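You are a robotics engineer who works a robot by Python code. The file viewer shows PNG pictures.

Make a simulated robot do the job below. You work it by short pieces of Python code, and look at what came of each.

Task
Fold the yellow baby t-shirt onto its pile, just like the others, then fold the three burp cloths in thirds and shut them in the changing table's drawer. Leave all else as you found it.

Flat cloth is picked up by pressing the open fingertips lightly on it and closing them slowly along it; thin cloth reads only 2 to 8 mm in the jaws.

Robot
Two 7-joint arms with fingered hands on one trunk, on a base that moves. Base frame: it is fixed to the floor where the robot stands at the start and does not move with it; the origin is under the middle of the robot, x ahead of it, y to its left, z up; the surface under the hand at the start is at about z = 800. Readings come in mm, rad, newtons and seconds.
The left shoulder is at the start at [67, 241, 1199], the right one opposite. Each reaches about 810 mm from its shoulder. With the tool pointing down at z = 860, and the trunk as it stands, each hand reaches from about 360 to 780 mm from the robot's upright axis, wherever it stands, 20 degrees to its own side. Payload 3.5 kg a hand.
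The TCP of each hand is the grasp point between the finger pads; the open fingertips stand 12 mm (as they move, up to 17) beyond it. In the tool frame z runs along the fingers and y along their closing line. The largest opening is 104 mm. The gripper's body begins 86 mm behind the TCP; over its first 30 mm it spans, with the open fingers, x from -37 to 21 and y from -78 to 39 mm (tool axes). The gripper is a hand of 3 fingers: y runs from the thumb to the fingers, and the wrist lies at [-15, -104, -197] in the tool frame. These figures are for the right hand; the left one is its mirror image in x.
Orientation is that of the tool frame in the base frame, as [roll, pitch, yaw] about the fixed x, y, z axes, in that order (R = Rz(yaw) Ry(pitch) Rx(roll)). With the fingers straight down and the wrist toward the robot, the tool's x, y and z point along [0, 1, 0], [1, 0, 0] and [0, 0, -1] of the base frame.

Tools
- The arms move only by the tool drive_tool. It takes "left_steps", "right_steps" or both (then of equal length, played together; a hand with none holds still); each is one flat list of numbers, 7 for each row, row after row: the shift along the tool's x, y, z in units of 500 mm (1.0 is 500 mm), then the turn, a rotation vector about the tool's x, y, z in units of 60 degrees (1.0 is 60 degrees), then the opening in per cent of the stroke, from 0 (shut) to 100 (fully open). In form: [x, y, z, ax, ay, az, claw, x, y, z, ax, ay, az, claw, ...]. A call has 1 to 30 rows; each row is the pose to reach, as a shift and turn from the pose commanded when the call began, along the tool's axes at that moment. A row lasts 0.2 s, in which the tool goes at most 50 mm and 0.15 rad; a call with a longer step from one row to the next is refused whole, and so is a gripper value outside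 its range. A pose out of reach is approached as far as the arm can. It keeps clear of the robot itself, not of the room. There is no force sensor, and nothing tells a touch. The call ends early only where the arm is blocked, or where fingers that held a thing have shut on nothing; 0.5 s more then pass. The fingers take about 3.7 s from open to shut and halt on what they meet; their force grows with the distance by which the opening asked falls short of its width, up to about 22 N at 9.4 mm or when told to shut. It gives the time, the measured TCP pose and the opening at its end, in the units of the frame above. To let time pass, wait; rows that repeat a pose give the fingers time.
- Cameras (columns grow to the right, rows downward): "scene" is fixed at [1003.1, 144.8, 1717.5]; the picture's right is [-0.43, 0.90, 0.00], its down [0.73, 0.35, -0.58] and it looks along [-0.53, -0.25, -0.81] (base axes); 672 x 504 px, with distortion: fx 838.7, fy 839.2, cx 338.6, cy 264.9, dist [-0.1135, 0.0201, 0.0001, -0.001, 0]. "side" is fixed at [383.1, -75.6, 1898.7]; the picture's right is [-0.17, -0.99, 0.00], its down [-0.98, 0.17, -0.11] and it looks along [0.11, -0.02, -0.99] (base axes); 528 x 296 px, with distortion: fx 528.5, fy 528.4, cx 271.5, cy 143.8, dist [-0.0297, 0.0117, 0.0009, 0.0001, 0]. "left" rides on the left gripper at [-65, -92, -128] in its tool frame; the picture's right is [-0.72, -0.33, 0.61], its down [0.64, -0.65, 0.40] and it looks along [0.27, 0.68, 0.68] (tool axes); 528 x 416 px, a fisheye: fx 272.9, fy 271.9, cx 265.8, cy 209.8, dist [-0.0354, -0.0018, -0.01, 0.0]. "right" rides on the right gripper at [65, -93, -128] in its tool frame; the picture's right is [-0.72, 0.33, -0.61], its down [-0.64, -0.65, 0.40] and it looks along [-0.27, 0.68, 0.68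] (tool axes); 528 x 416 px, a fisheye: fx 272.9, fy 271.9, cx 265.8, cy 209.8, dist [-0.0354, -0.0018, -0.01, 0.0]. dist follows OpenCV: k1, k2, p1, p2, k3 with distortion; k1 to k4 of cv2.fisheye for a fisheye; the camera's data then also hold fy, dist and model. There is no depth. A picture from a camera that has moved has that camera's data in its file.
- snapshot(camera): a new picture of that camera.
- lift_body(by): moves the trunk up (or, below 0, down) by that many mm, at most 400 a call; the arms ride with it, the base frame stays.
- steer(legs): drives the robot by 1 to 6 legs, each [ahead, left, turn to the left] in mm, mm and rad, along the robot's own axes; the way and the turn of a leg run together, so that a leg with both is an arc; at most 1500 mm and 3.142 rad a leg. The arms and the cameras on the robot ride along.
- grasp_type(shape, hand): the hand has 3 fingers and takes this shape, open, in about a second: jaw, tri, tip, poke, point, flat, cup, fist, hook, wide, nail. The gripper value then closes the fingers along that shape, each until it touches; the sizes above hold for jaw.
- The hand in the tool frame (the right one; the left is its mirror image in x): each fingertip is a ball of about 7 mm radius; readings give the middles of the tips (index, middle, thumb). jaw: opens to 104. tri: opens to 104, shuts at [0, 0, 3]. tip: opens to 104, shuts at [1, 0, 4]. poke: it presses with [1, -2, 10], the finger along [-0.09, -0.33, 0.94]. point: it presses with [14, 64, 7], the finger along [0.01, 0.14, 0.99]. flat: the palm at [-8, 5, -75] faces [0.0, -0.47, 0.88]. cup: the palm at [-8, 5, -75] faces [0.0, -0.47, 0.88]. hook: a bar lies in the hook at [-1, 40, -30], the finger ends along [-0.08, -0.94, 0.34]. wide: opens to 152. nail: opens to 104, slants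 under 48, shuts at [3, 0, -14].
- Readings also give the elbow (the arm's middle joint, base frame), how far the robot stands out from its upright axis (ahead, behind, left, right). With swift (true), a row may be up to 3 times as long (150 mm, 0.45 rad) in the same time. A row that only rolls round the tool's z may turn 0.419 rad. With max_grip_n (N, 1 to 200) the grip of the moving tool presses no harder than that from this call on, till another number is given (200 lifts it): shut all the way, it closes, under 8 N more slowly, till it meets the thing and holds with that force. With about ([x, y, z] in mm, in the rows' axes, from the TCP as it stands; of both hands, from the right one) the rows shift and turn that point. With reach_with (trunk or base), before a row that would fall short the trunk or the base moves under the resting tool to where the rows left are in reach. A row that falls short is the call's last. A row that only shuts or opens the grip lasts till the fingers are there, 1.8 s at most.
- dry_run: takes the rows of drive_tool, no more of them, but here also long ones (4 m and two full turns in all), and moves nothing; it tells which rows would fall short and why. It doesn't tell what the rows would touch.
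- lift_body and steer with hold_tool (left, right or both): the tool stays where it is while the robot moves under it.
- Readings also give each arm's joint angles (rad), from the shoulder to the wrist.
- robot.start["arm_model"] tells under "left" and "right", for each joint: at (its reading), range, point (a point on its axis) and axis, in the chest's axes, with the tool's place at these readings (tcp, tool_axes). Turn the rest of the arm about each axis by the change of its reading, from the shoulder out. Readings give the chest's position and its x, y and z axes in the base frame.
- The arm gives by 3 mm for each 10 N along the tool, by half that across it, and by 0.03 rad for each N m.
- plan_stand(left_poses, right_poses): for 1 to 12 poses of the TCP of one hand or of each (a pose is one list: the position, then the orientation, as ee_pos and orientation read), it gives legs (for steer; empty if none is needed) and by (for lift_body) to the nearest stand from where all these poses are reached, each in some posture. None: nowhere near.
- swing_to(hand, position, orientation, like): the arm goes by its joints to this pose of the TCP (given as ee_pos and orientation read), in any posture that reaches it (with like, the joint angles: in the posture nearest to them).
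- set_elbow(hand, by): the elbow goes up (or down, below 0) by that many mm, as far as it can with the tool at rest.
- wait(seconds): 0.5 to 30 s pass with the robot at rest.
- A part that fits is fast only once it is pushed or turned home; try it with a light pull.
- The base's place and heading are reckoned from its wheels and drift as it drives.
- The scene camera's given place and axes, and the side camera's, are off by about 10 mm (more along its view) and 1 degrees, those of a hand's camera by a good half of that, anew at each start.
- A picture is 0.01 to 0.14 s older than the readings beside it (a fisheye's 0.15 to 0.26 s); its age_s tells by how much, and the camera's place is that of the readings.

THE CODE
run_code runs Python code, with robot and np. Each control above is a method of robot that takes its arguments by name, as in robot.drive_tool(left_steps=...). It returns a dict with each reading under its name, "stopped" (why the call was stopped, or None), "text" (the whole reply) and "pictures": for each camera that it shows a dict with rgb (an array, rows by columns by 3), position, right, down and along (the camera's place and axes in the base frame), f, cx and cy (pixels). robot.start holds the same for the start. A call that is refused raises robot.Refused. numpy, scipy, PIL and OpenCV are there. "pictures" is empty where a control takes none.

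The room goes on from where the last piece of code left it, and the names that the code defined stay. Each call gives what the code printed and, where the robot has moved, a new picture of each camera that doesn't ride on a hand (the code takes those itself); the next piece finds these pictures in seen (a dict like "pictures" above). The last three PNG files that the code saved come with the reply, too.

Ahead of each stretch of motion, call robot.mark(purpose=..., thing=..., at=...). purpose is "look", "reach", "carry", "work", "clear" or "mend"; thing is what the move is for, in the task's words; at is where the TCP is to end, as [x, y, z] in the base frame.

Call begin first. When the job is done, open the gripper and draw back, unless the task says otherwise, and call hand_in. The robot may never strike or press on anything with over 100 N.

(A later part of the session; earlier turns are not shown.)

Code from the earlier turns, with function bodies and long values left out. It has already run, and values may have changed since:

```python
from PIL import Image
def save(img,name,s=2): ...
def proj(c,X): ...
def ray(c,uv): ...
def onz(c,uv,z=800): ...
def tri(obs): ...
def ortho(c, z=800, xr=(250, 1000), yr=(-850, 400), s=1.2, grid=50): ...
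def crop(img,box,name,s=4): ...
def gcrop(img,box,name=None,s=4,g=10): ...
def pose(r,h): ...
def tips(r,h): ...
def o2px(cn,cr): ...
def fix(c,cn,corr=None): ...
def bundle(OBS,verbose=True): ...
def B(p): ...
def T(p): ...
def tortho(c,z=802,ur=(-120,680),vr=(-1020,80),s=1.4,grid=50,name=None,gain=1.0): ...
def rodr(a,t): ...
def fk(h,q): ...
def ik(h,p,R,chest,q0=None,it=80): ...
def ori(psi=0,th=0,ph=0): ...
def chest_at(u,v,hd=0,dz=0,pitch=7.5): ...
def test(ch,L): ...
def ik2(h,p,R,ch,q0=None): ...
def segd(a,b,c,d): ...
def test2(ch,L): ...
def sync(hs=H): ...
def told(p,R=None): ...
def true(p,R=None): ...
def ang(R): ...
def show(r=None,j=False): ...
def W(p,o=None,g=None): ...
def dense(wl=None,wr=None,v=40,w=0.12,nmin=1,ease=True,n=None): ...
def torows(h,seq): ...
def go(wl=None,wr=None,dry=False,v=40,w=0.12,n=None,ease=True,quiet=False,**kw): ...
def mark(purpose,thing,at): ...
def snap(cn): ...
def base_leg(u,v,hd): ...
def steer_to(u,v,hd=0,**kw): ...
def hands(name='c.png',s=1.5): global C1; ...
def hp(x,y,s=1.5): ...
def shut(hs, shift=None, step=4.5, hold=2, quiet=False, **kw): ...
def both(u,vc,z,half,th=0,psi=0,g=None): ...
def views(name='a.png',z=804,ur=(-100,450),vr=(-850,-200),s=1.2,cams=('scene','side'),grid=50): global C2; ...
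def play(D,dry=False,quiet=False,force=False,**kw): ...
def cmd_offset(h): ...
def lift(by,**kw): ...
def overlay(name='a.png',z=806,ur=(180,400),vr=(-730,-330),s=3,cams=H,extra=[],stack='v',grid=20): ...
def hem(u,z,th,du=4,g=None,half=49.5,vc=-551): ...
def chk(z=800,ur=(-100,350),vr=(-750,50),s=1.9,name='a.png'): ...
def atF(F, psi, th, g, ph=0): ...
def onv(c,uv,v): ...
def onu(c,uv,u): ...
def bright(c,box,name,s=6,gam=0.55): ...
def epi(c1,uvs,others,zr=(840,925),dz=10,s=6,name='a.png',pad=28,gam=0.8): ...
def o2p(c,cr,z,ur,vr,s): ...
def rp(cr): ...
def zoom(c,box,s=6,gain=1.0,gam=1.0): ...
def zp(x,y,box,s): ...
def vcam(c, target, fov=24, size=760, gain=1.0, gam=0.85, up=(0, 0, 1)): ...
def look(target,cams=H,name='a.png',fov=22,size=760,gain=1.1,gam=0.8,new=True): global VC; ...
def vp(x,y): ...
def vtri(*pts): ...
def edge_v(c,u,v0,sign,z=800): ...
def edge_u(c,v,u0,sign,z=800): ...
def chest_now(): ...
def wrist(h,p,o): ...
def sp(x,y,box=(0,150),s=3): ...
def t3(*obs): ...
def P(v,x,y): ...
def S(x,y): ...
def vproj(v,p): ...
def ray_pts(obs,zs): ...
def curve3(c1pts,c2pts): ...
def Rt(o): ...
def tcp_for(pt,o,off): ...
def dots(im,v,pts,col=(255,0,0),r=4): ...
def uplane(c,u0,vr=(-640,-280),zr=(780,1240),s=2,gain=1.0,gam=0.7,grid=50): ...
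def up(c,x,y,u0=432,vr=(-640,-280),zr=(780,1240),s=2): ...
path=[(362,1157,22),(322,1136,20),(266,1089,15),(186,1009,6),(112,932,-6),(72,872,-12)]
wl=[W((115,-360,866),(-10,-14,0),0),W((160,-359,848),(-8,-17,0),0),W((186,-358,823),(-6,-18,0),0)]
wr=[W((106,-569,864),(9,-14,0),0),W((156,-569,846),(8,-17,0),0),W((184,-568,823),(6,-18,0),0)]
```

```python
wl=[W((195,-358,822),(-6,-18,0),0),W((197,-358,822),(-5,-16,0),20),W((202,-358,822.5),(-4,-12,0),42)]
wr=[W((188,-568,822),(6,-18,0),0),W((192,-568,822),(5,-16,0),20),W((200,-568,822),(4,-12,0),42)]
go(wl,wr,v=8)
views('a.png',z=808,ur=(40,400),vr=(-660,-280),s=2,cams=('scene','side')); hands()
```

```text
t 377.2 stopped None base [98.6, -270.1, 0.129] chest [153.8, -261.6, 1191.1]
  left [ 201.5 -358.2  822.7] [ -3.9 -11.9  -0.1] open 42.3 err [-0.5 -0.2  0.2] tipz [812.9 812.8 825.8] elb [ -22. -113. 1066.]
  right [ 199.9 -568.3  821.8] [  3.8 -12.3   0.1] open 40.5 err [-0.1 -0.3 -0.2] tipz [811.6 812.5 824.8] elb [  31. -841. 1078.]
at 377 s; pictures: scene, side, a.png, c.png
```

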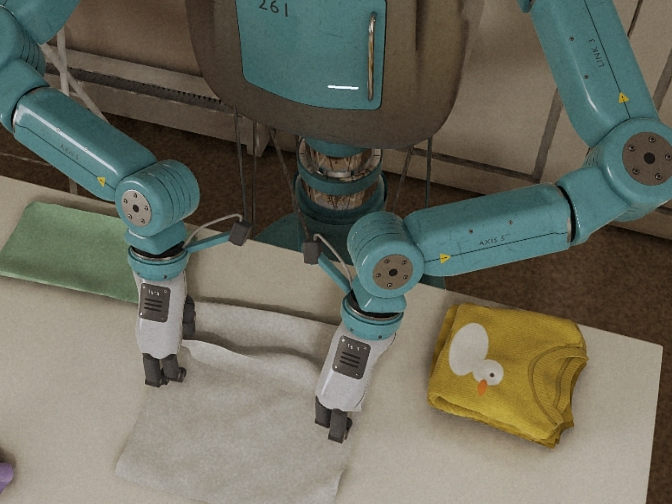

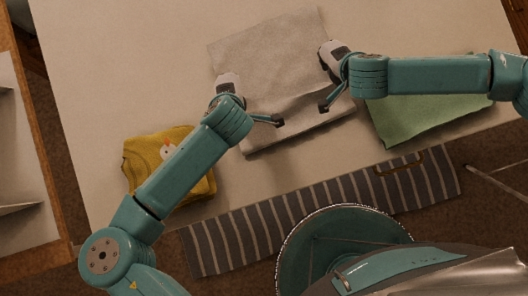

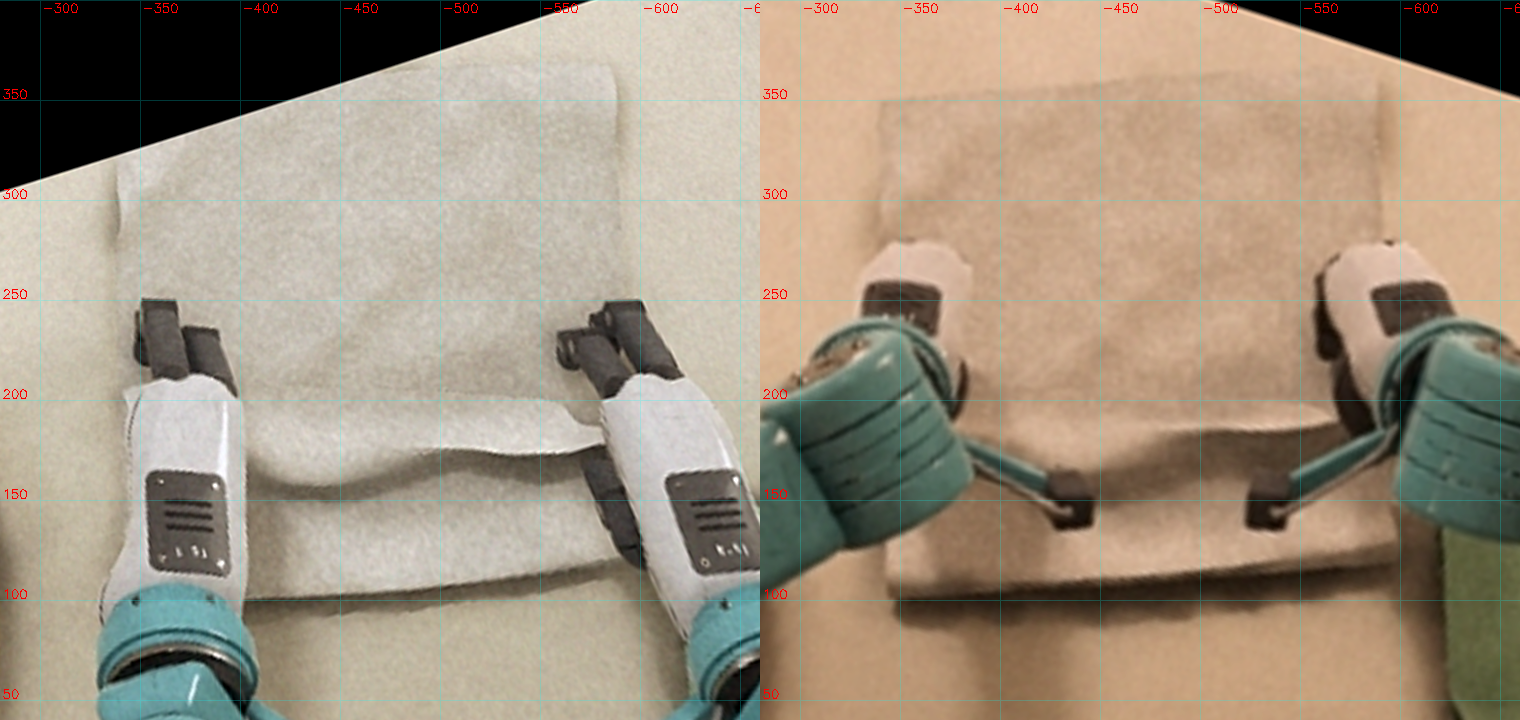

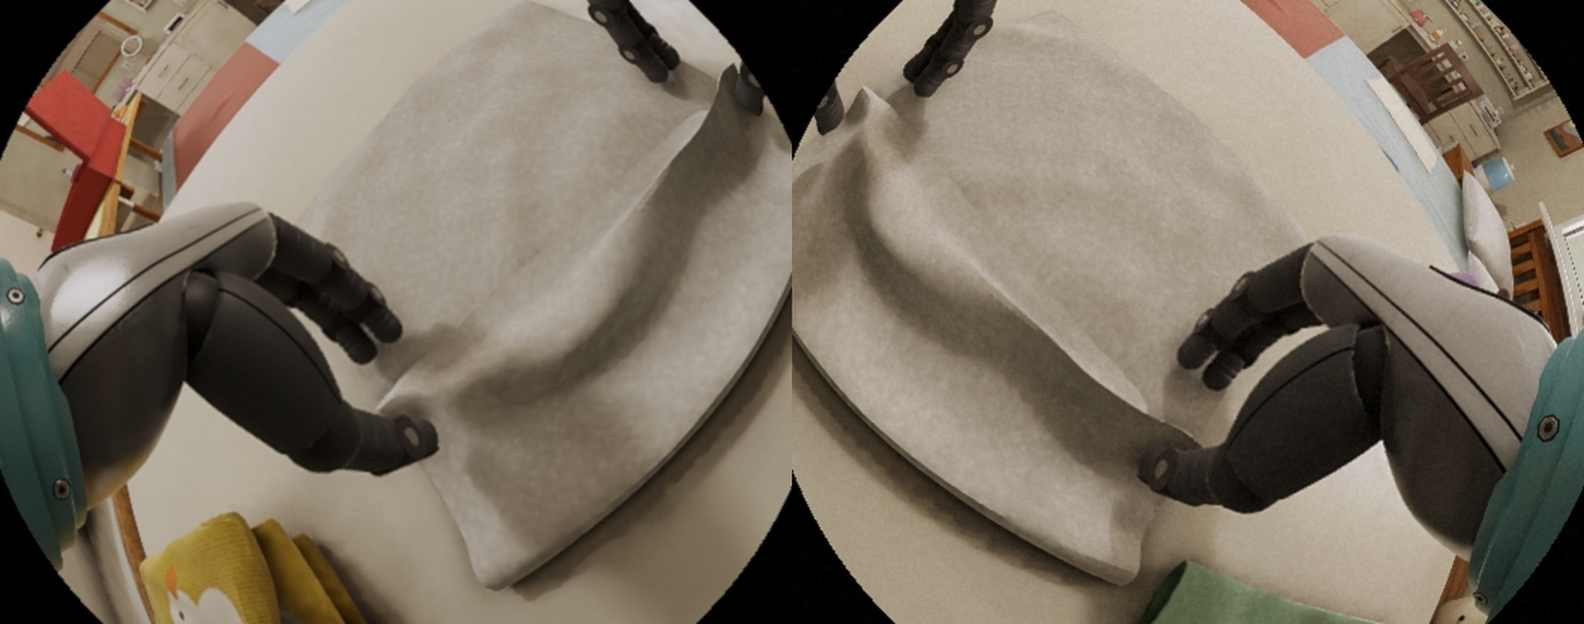

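```python
cl=snap('left'); cr=snap('right'); sc=snap('scene'); sd=snap('side')
ims=[tortho(c,z=806,ur=(130,250),vr=(-620,-320),s=4,grid=20,gain=g) for c,g in [(sc,1.3),(cl,1.0),(cr,1.0)]]
Image.fromarray(np.vstack(ims)).save('a.png')
i1,v1=vcam(cr,(190,-355,812),fov=10,size=760,gain=1.1,gam=1.0); i2,v2=vcam(cl,(190,-570,812),fov=10,size=760,gain=1.1,gam=1.0)
Image.fromarray(np.hstack([i1,i2])).save('b.png')
```

```text
at 377 s; pictures: a.png, b.png
```

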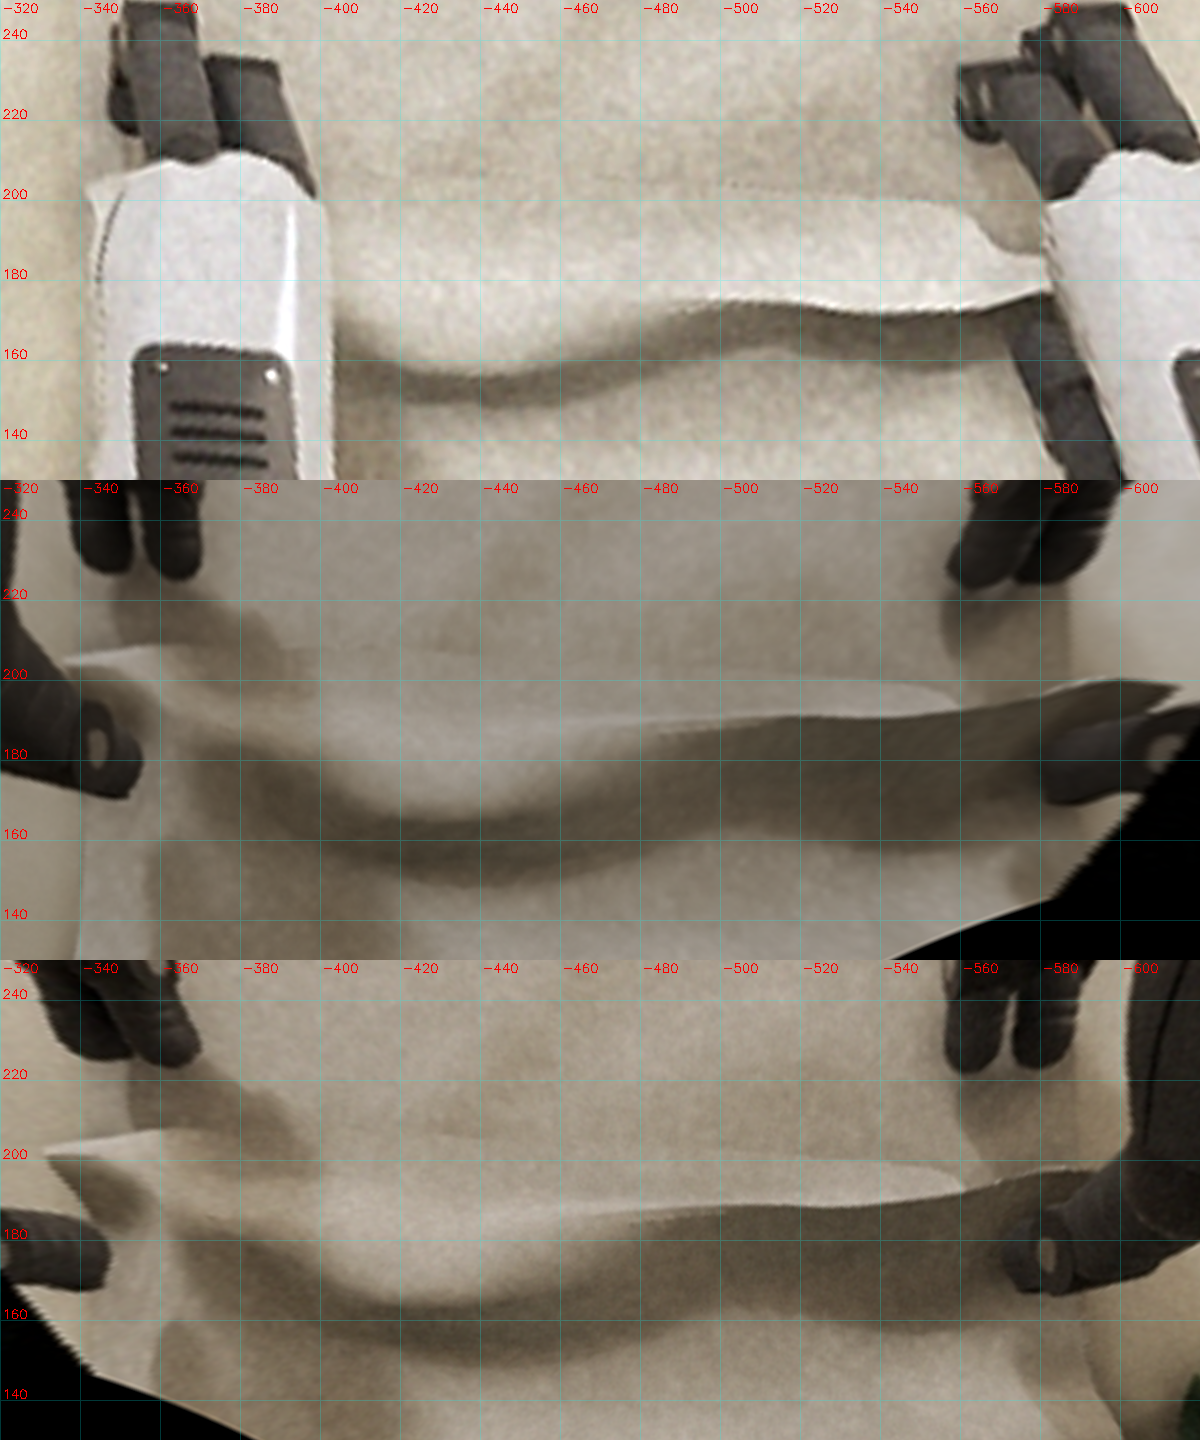

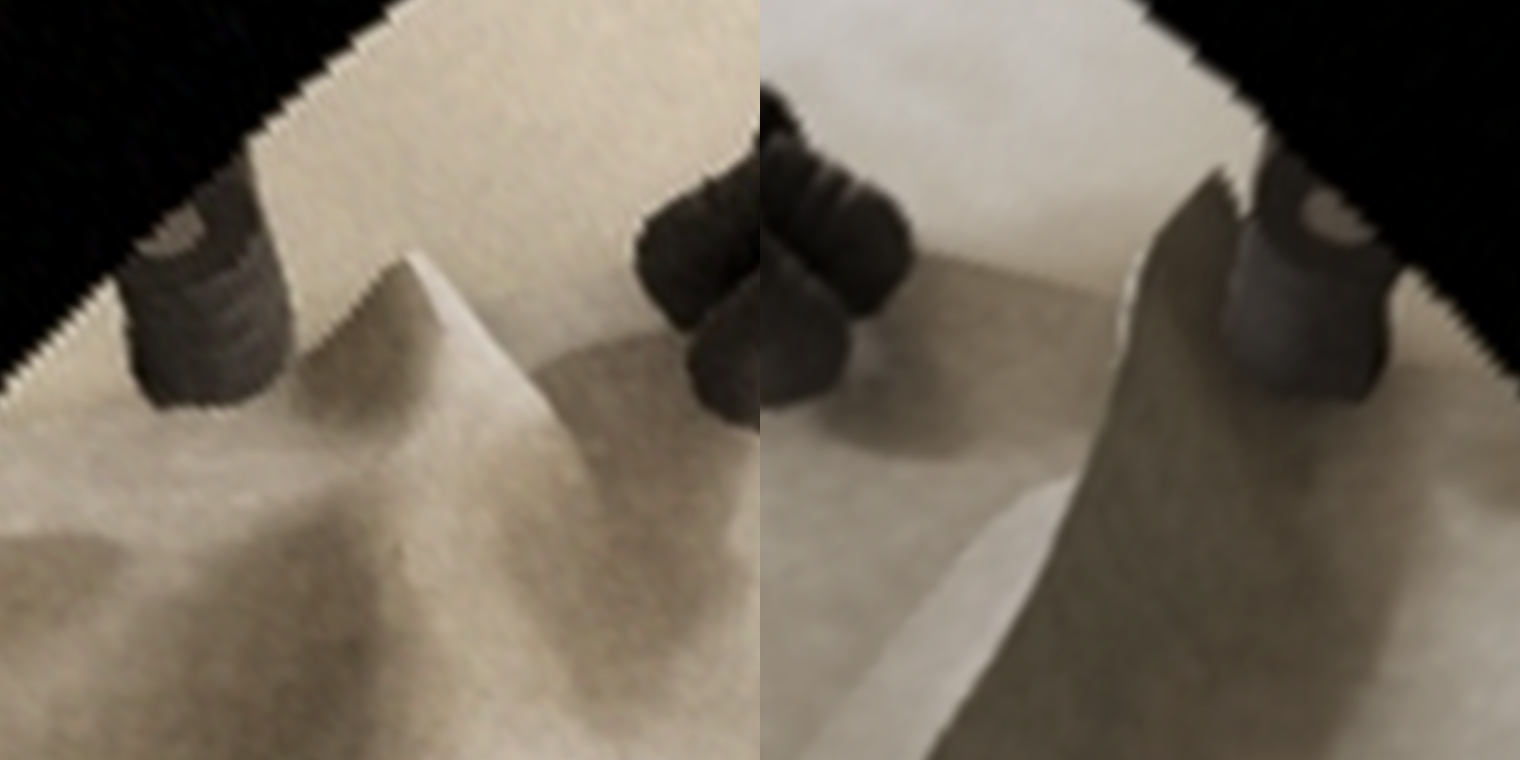

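```python
def F(u,v,z,psi): return W((u-26.6,v,z+9.8),(psi,-12,0),42)
wl=[F(212,-372,828,-8),F(192,-388,825,-10),F(191,-390,815,-10),F(210,-390,813.8,-10),F(228,-390,813.6,-10),F(242,-388,826,-10)]
wr=[F(212,-560,830,8),F(192,-552,828,10),F(190,-552,815.5,10),F(210,-552,813.8,10),F(230,-552,813.6,10),F(244,-554,826,10)]
mark('work','grey burp cloth: stroke the flap flat',wr[-2][0])
go(wl,wr,v=[14,14,7,8,8,12])
views('a.png',z=808,ur=(40,400),vr=(-660,-280),s=2,cams=('scene','side')); hands()
```

```text
t 380.3 stopped None base [98.6, -270.1, 0.129] chest [154.0, -261.6, 1190.6]
  left [ 215. -389.  836.] [ -9.8 -11.9  -0.1] open 42.3 err [-0.4 -1.   0.2] tipz [826.2 826.1 839.1] elb [  -3. -135. 1070.]
  right [ 217.6 -553.7  835.9] [ 10.2 -11.9   0.2] open 40.5 err [0.2 0.3 0.1] tipz [825.9 826.7 838.7] elb [  37. -829. 1088.]
at 380 s; pictures: scene, side, a.png, c.png
```

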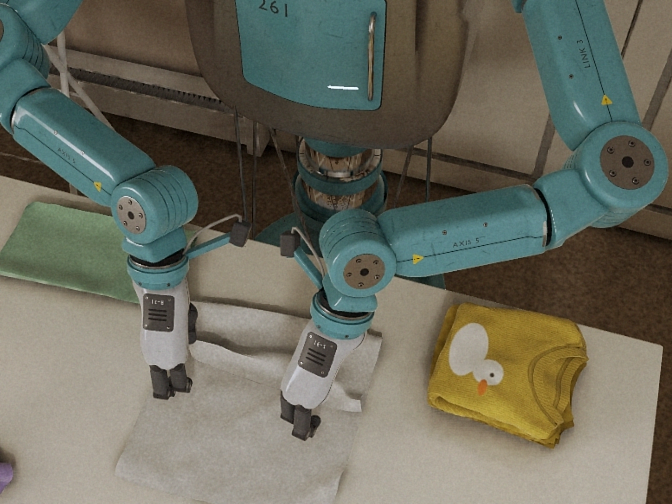

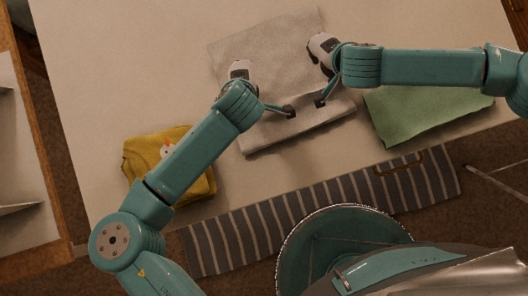

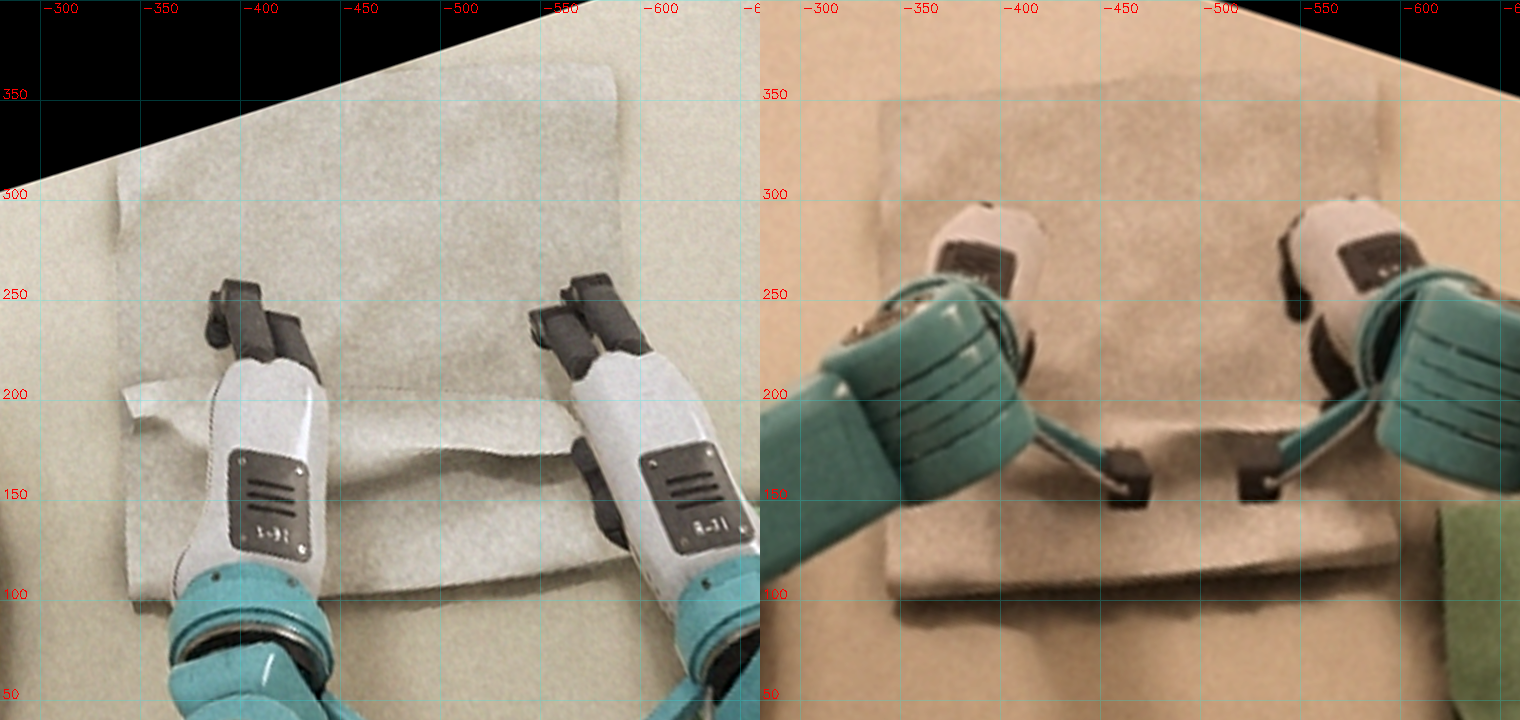

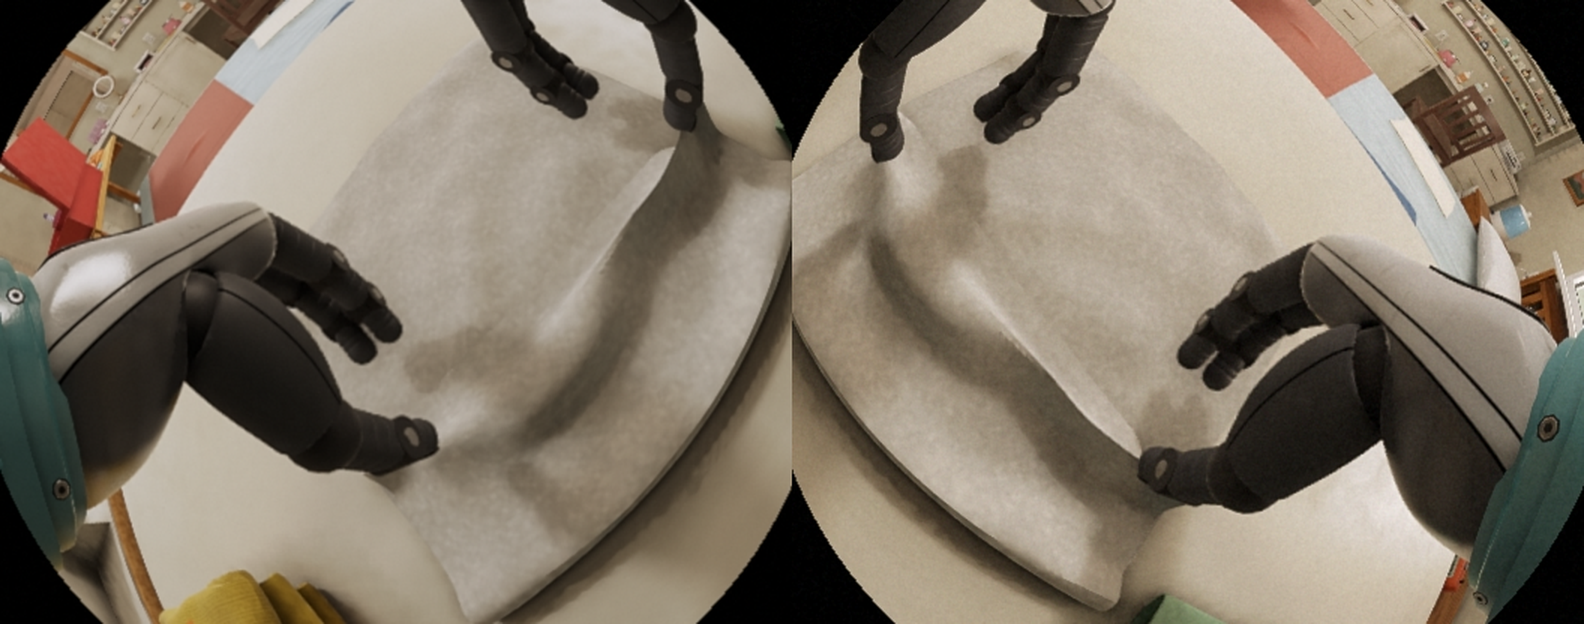

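```python
mark('mend','grey burp cloth: let the flap fall flat',(183,-542,824))
go(None,[W((186,-544,838),(6,-3,0),31),W((183,-542,823.5),(4,0,0),30)],v=[16,8],quiet=True)
shut(['right'],step=5)
go(None,[W((181,-542,846),(4,12,0),0),W((168,-542,866),(4,35,0),0)],v=12)
look((175,-530,840),cams=['left','right'],name='a.png',fov=20,gain=1.0,gam=1.0)
```

```text
t 385.5 stopped None base [98.6, -270.1, 0.129] chest [153.7, -261.6, 1191.5]
  left [ 215.  -388.9  835.9] [ -9.8 -11.9  -0.1] open 42.3 err [-0.4 -0.9  0.1] tipz [826.1 826.  839. ] elb [  -4. -135. 1070.]
  right [ 183.1 -542.1  823.3] [ 4.2 -0.  -0.1] open 0.0 err [ 0.1 -0.1 -0.2] tipz [818.3 818.8 819.2] elb [  26. -836. 1066.]
t 387.4 stopped None base [98.6, -270.1, 0.129] chest [154.2, -261.6, 1190.6]
  left [ 215.  -389.   835.9] [ -9.8 -11.9  -0.1] open 42.3 err [-0.4 -1.   0.1] tipz [826.1 826.  839. ] elb [  -3. -135. 1070.]
  right [ 168.4 -541.9  866.1] [ 4.2 34.8  0.1] open 0.0 err [0.4 0.1 0.1] tipz [864.6 863.6 858.1] elb [  13. -839. 1040.]
at 387 s; pictures: scene, side, a.png
```

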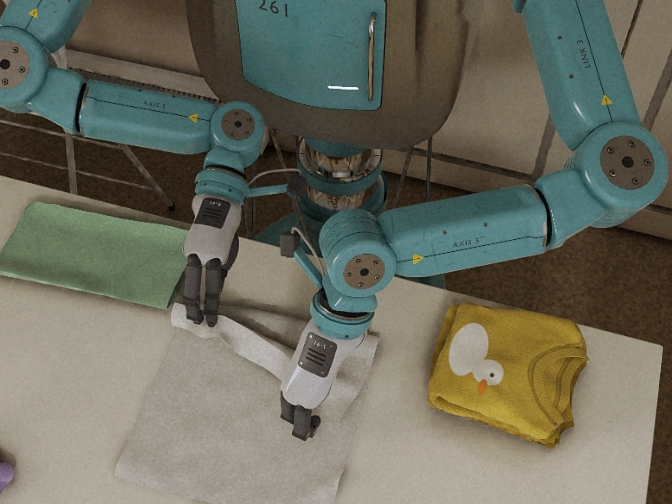

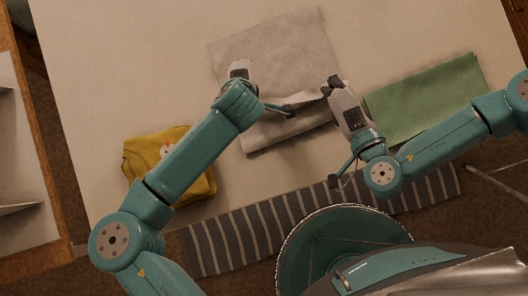

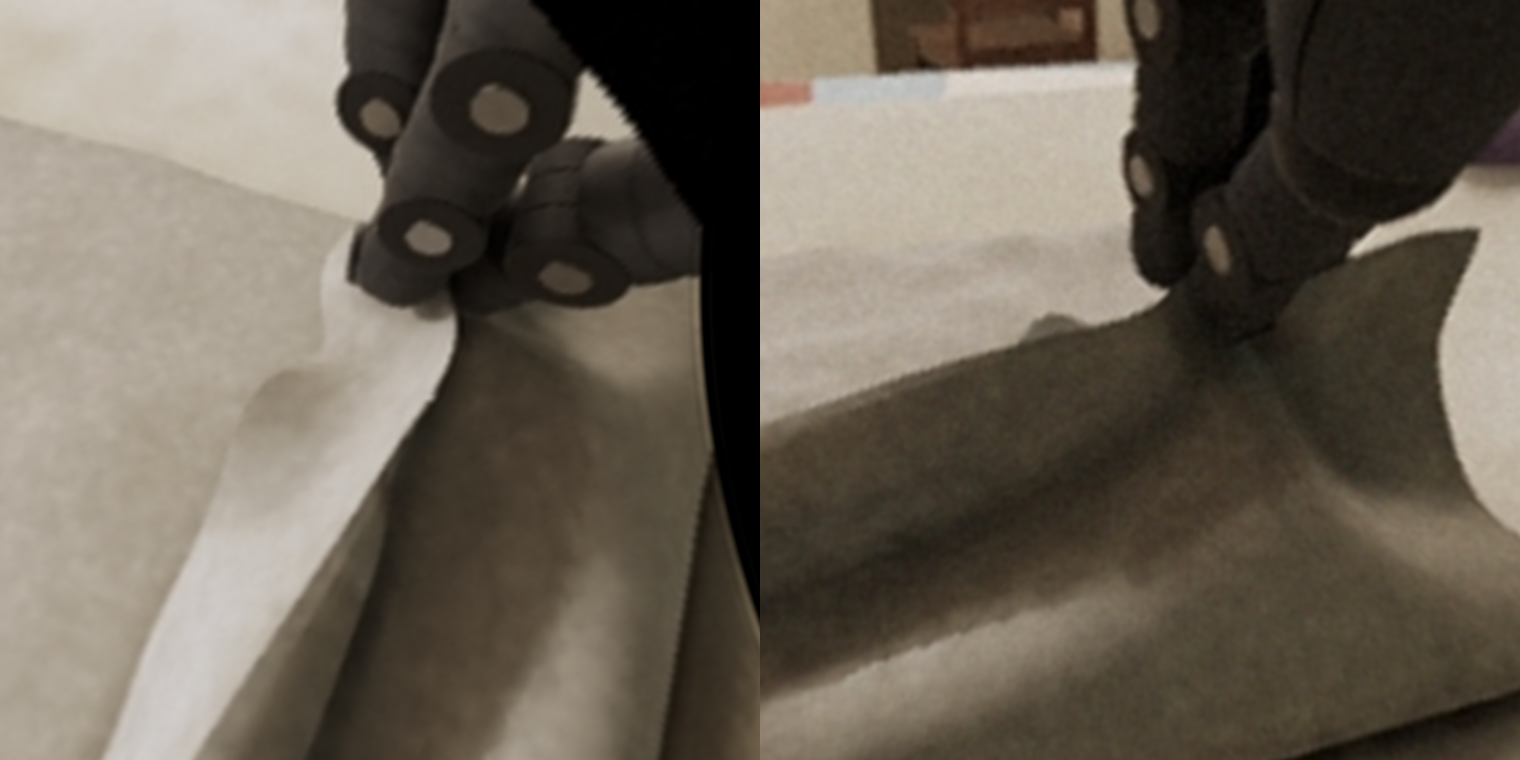

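```python
go(None,[W((181,-542,860),(4,38,0),0),W((182,-542,860),(4,38,0),14),W((183,-542,872),(4,36,0),32)],v=12)
views('a.png',z=808,ur=(40,400),vr=(-660,-280),s=2,cams=('scene','side')); hands()
```

```text
t 390.0 stopped None base [98.6, -270.1, 0.129] chest [154.0, -261.6, 1190.6]
  left [ 215.  -388.9  835.9] [ -9.8 -11.9  -0.1] open 42.3 err [-0.4 -0.9  0.1] tipz [826.1 826.  839. ] elb [  -3. -135. 1070.]
  right [ 183.  -541.3  871.7] [ 4.1 36.2 -0.1] open 31.7 err [-0.   0.7 -0.3] tipz [881.7 882.3 855.6] elb [  14. -839. 1042.]
at 390 s; pictures: scene, side, a.png, c.png
```

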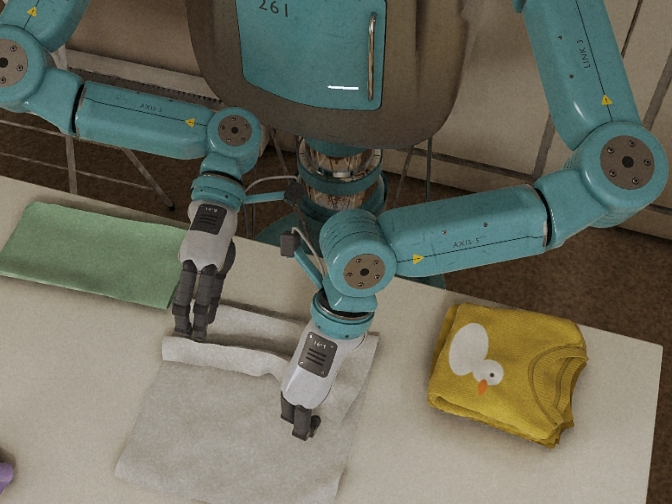

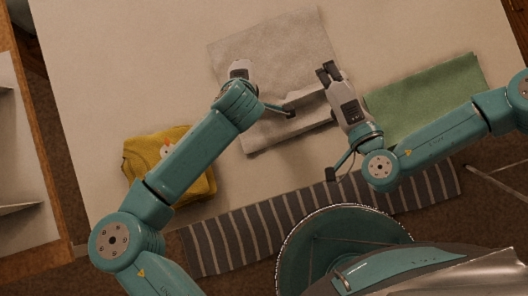

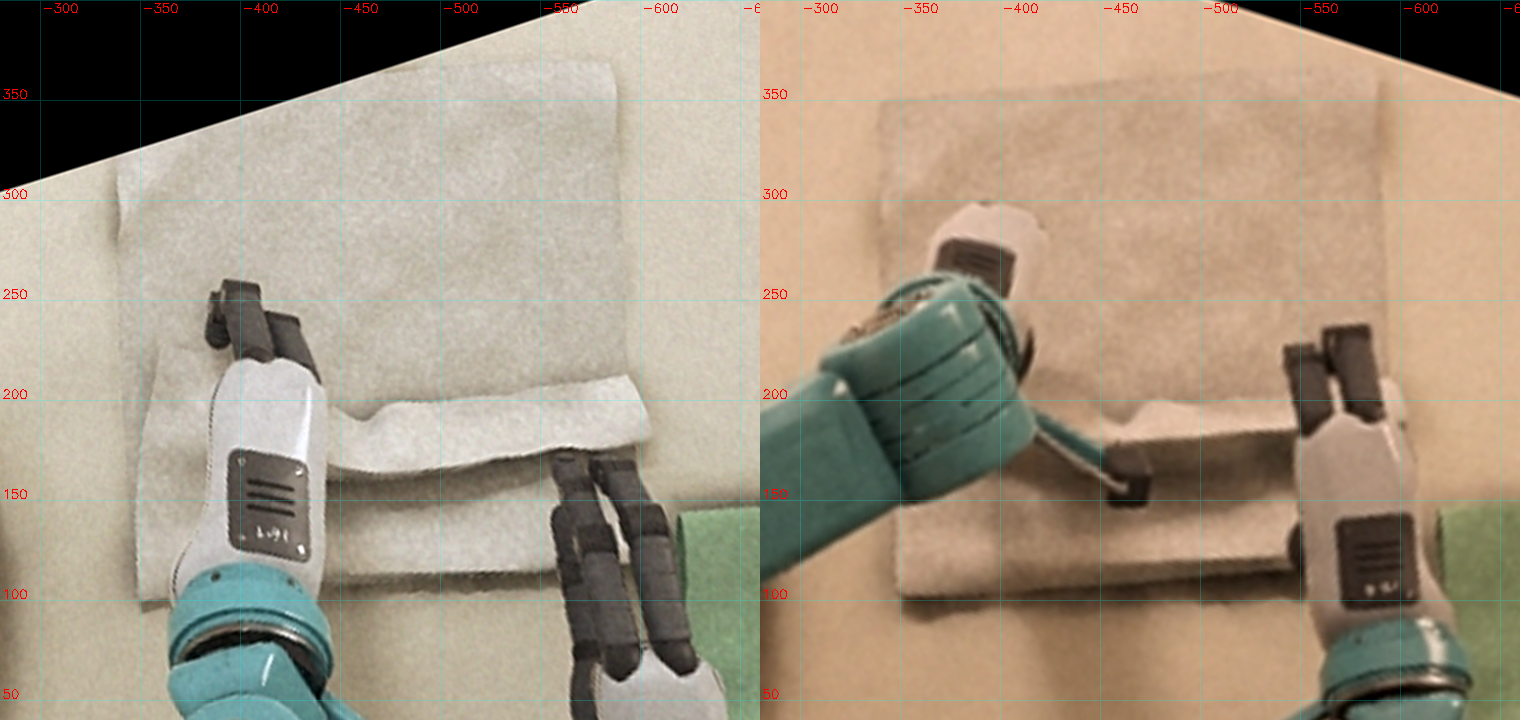

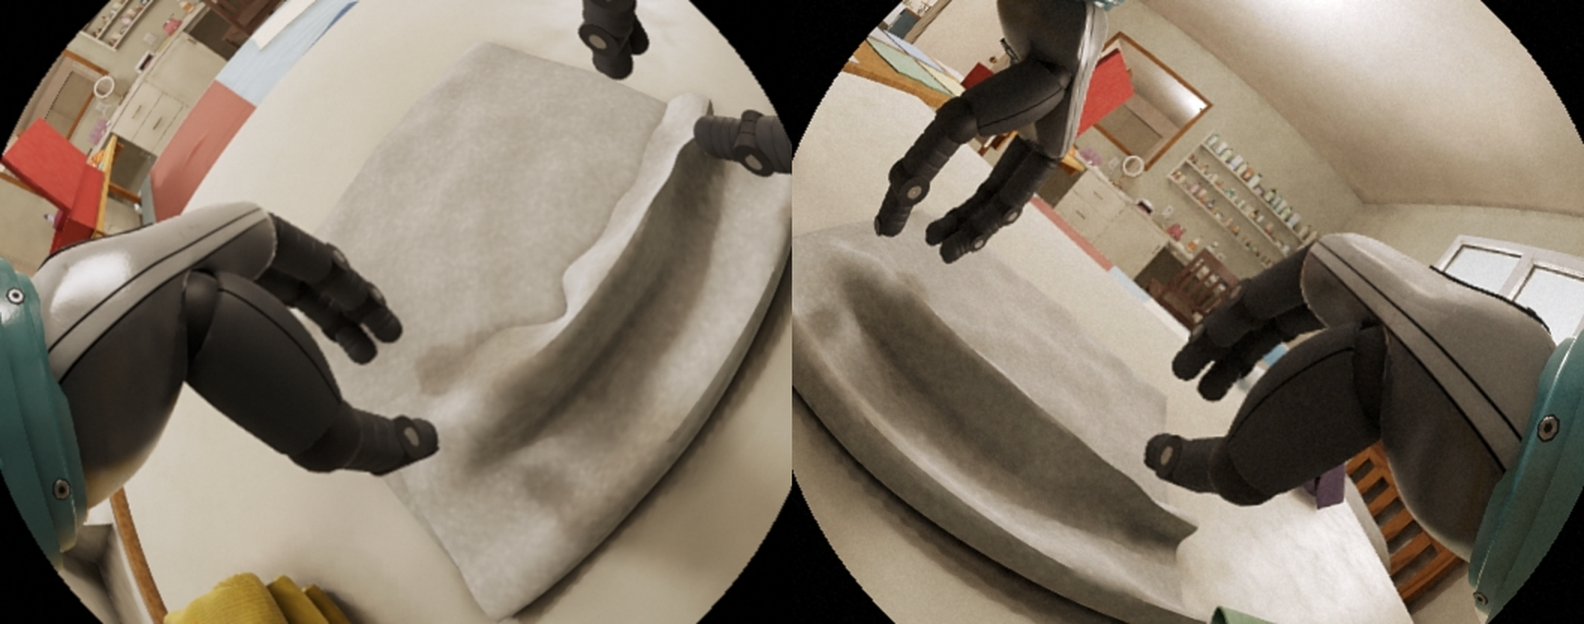

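```python
cl=snap('left'); cr=snap('right'); sc=snap('scene'); sd=snap('side')
ims=[tortho(c,z=805,ur=(110,250),vr=(-620,-320),s=4,grid=20,gain=g) for c,g in [(sc,1.3),(cl,1.0)]]
Image.fromarray(np.vstack(ims)).save('a.png')
```

```text
at 390 s; pictures: a.png
```

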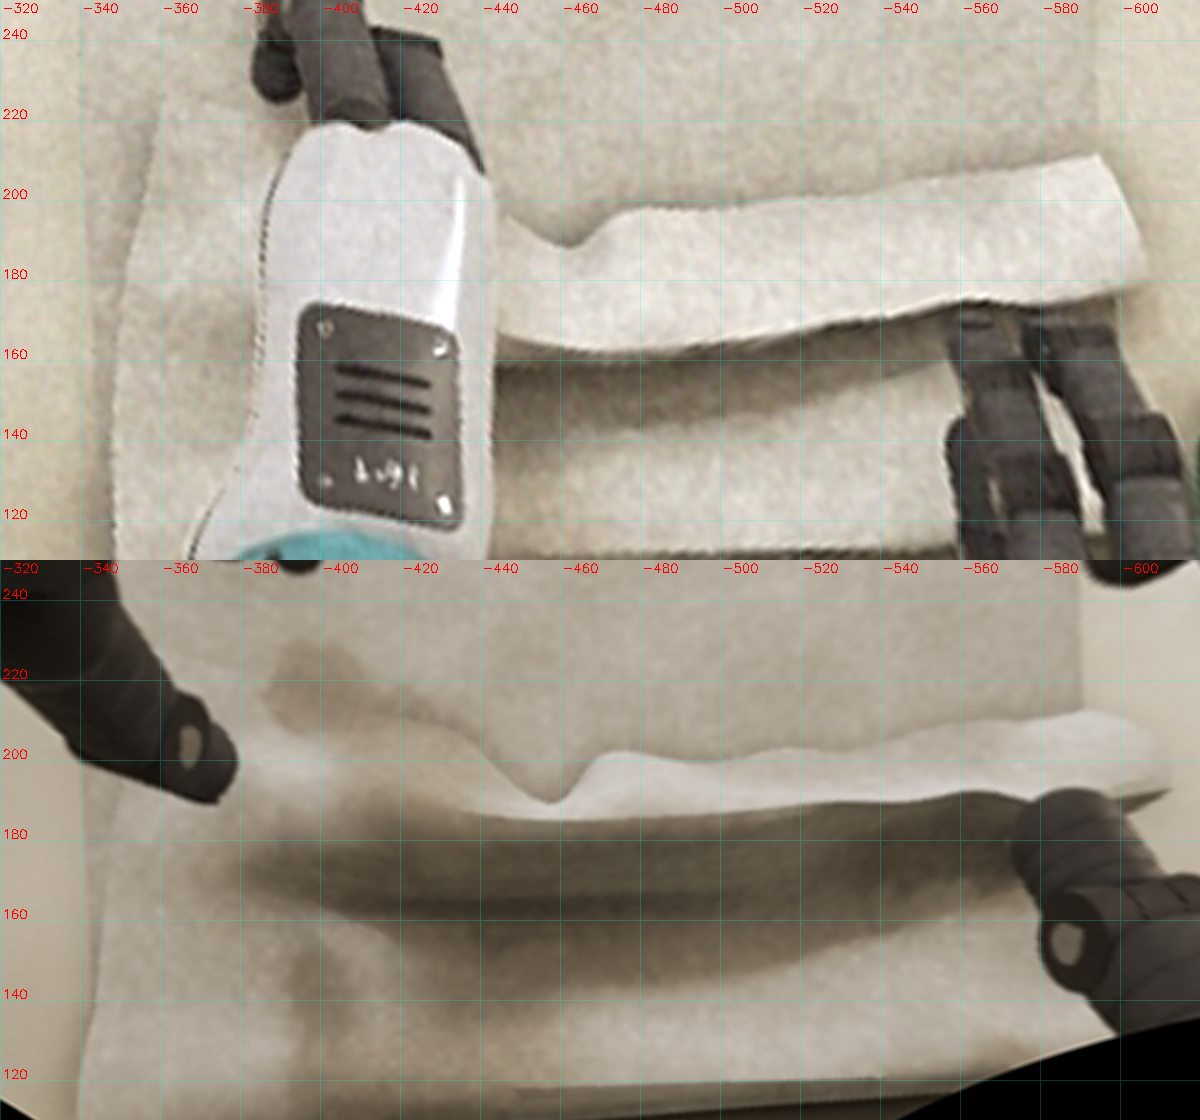

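```python
mark('mend','grey burp cloth: spread the ridge flat',(185,-508,814))
go([W((270,-372,852),(-8,-4,0),34),W((300,-362,850),(-7,0,0),31),W((300,-362,850),(-7,0,0),31)],
   [W((173,-520,858),(4,12,0),41),W((169,-508,835),(3,0,0),41),W((168.5,-508,813.3),(3,0,0),41)],v=[20,18,8])
go(None,[W((185,-507.2,813),(3,0,0),73)],v=4,ease=False)
go(None,[W((188,-507,838),(3,0,0),70)],v=12,quiet=True)
views('a.png',z=808,ur=(40,400),vr=(-660,-280),s=2,cams=('scene','side')); hands()
```

```text
t 392.0 stopped None base [98.6, -270.1, 0.129] chest [153.6, -261.7, 1191.2]
  left [ 299.1 -362.4  849.8] [-7.  -0.2  0. ] open 32.7 err [-0.9 -0.4 -0.2] tipz [845.8 845.9 847.5] elb [   1. -139. 1076.]
  right [ 168.8 -507.7  813.4] [3.1 0.  0. ] open 41.2 err [0.3 0.3 0.1] tipz [808.7 809.3 810.9] elb [  24. -803. 1047.]
t 393.8 stopped None base [98.6, -270.1, 0.129] chest [153.6, -261.6, 1191.4]
  left [ 299.1 -362.3  849.8] [-7.  -0.2  0. ] open 32.7 err [-0.9 -0.3 -0.2] tipz [845.8 845.9 847.5] elb [   1. -139. 1076.]
  right [ 185.2 -507.4  813.6] [3.1 0.1 0. ] open 73.1 err [ 0.2 -0.2  0.6] tipz [810.1 809.4 809.9] elb [  27. -799. 1053.]
at 395 s; pictures: scene, side, a.png, c.png
```

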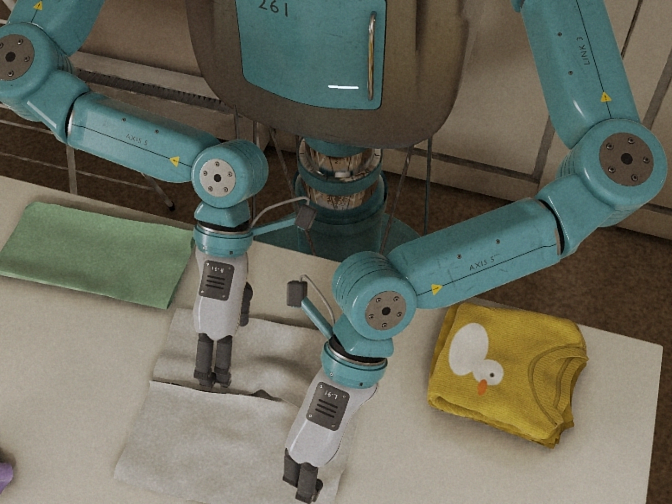

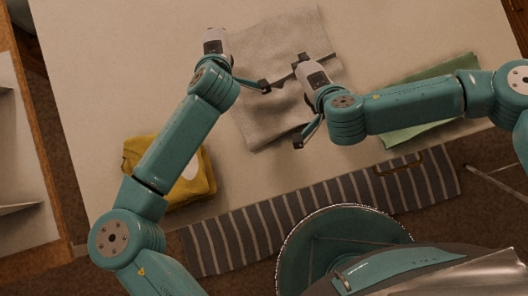

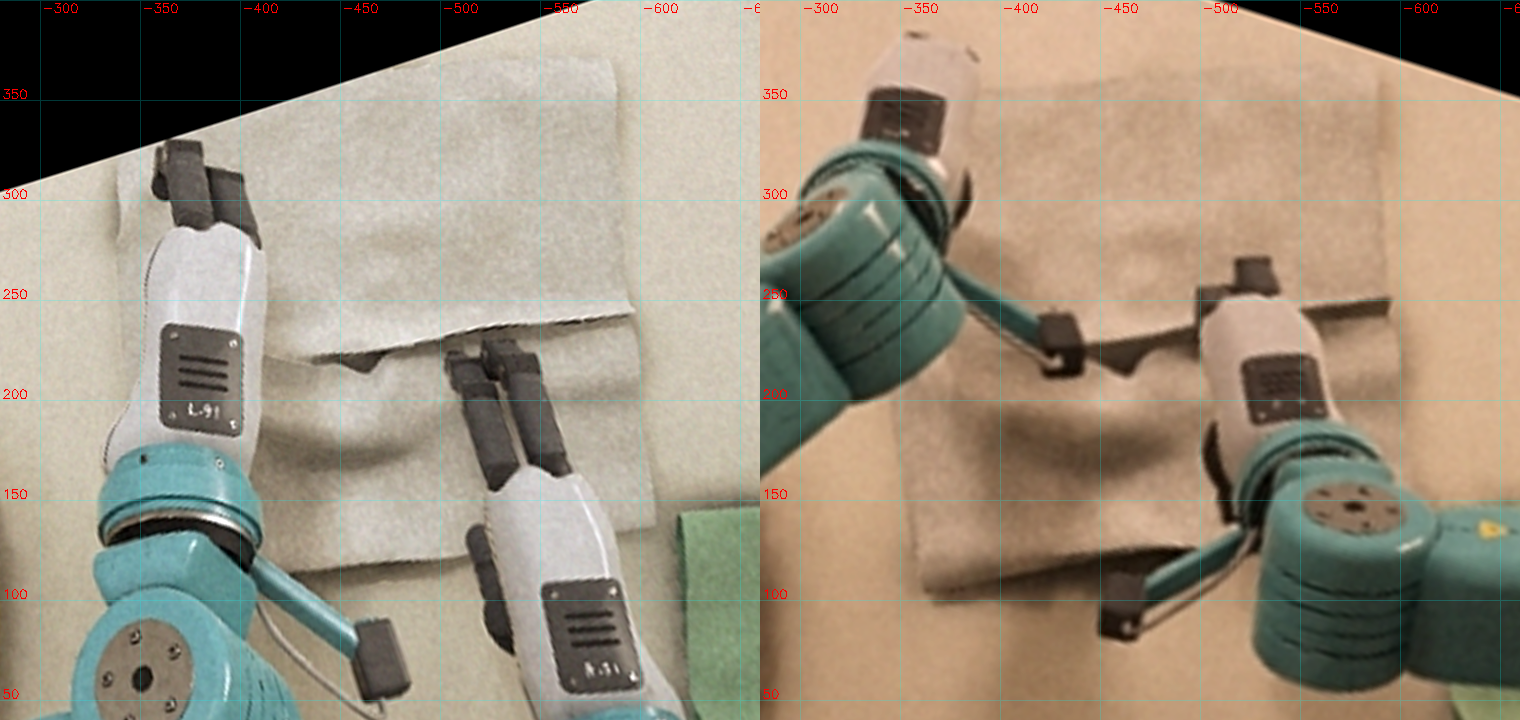

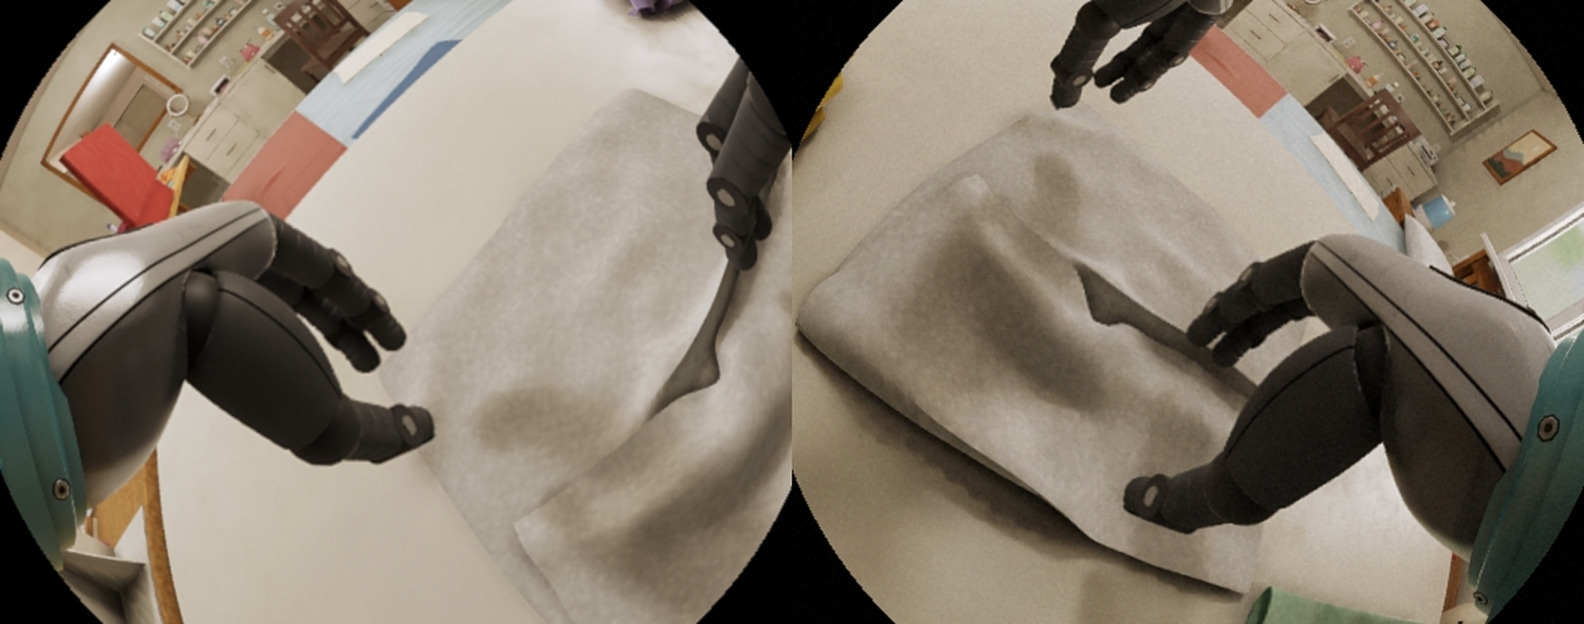

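```python
mark('reach','grey burp cloth: far corners',(346,-566,811))
go([W((315,-361,845),(-4,0,0),30),W((331,-360,834),(-2,0,0),29)],[W((270,-545,858),(6,0,0),48),W((346,-566,834),(7,0,0),29)],v=30)
overlay('a.png',z=802,ur=(280,400),vr=(-630,-300),s=3.4,cams=('left','right'))
views('b.png',z=807,ur=(60,400),vr=(-660,-280),s=2,cams=('scene','side'))
```

```text
t 397.3 stopped None base [98.6, -270.1, 0.129] chest [153.7, -261.7, 1191.6]
  left [ 330.2 -360.5  834.2] [-1.9 -0.2  0. ] open 29.9 err [-0.8 -0.5  0.2] tipz [830.1 830.  831.9] elb [  13. -166. 1070.]
  right [ 346.1 -566.1  833.9] [ 7.  -0.1  0. ] open 30.4 err [ 0.1 -0.1 -0.1] tipz [829.6 830.4 830.5] elb [  43. -779. 1086.]
at 397 s; pictures: scene, side, a.png, b.png
```

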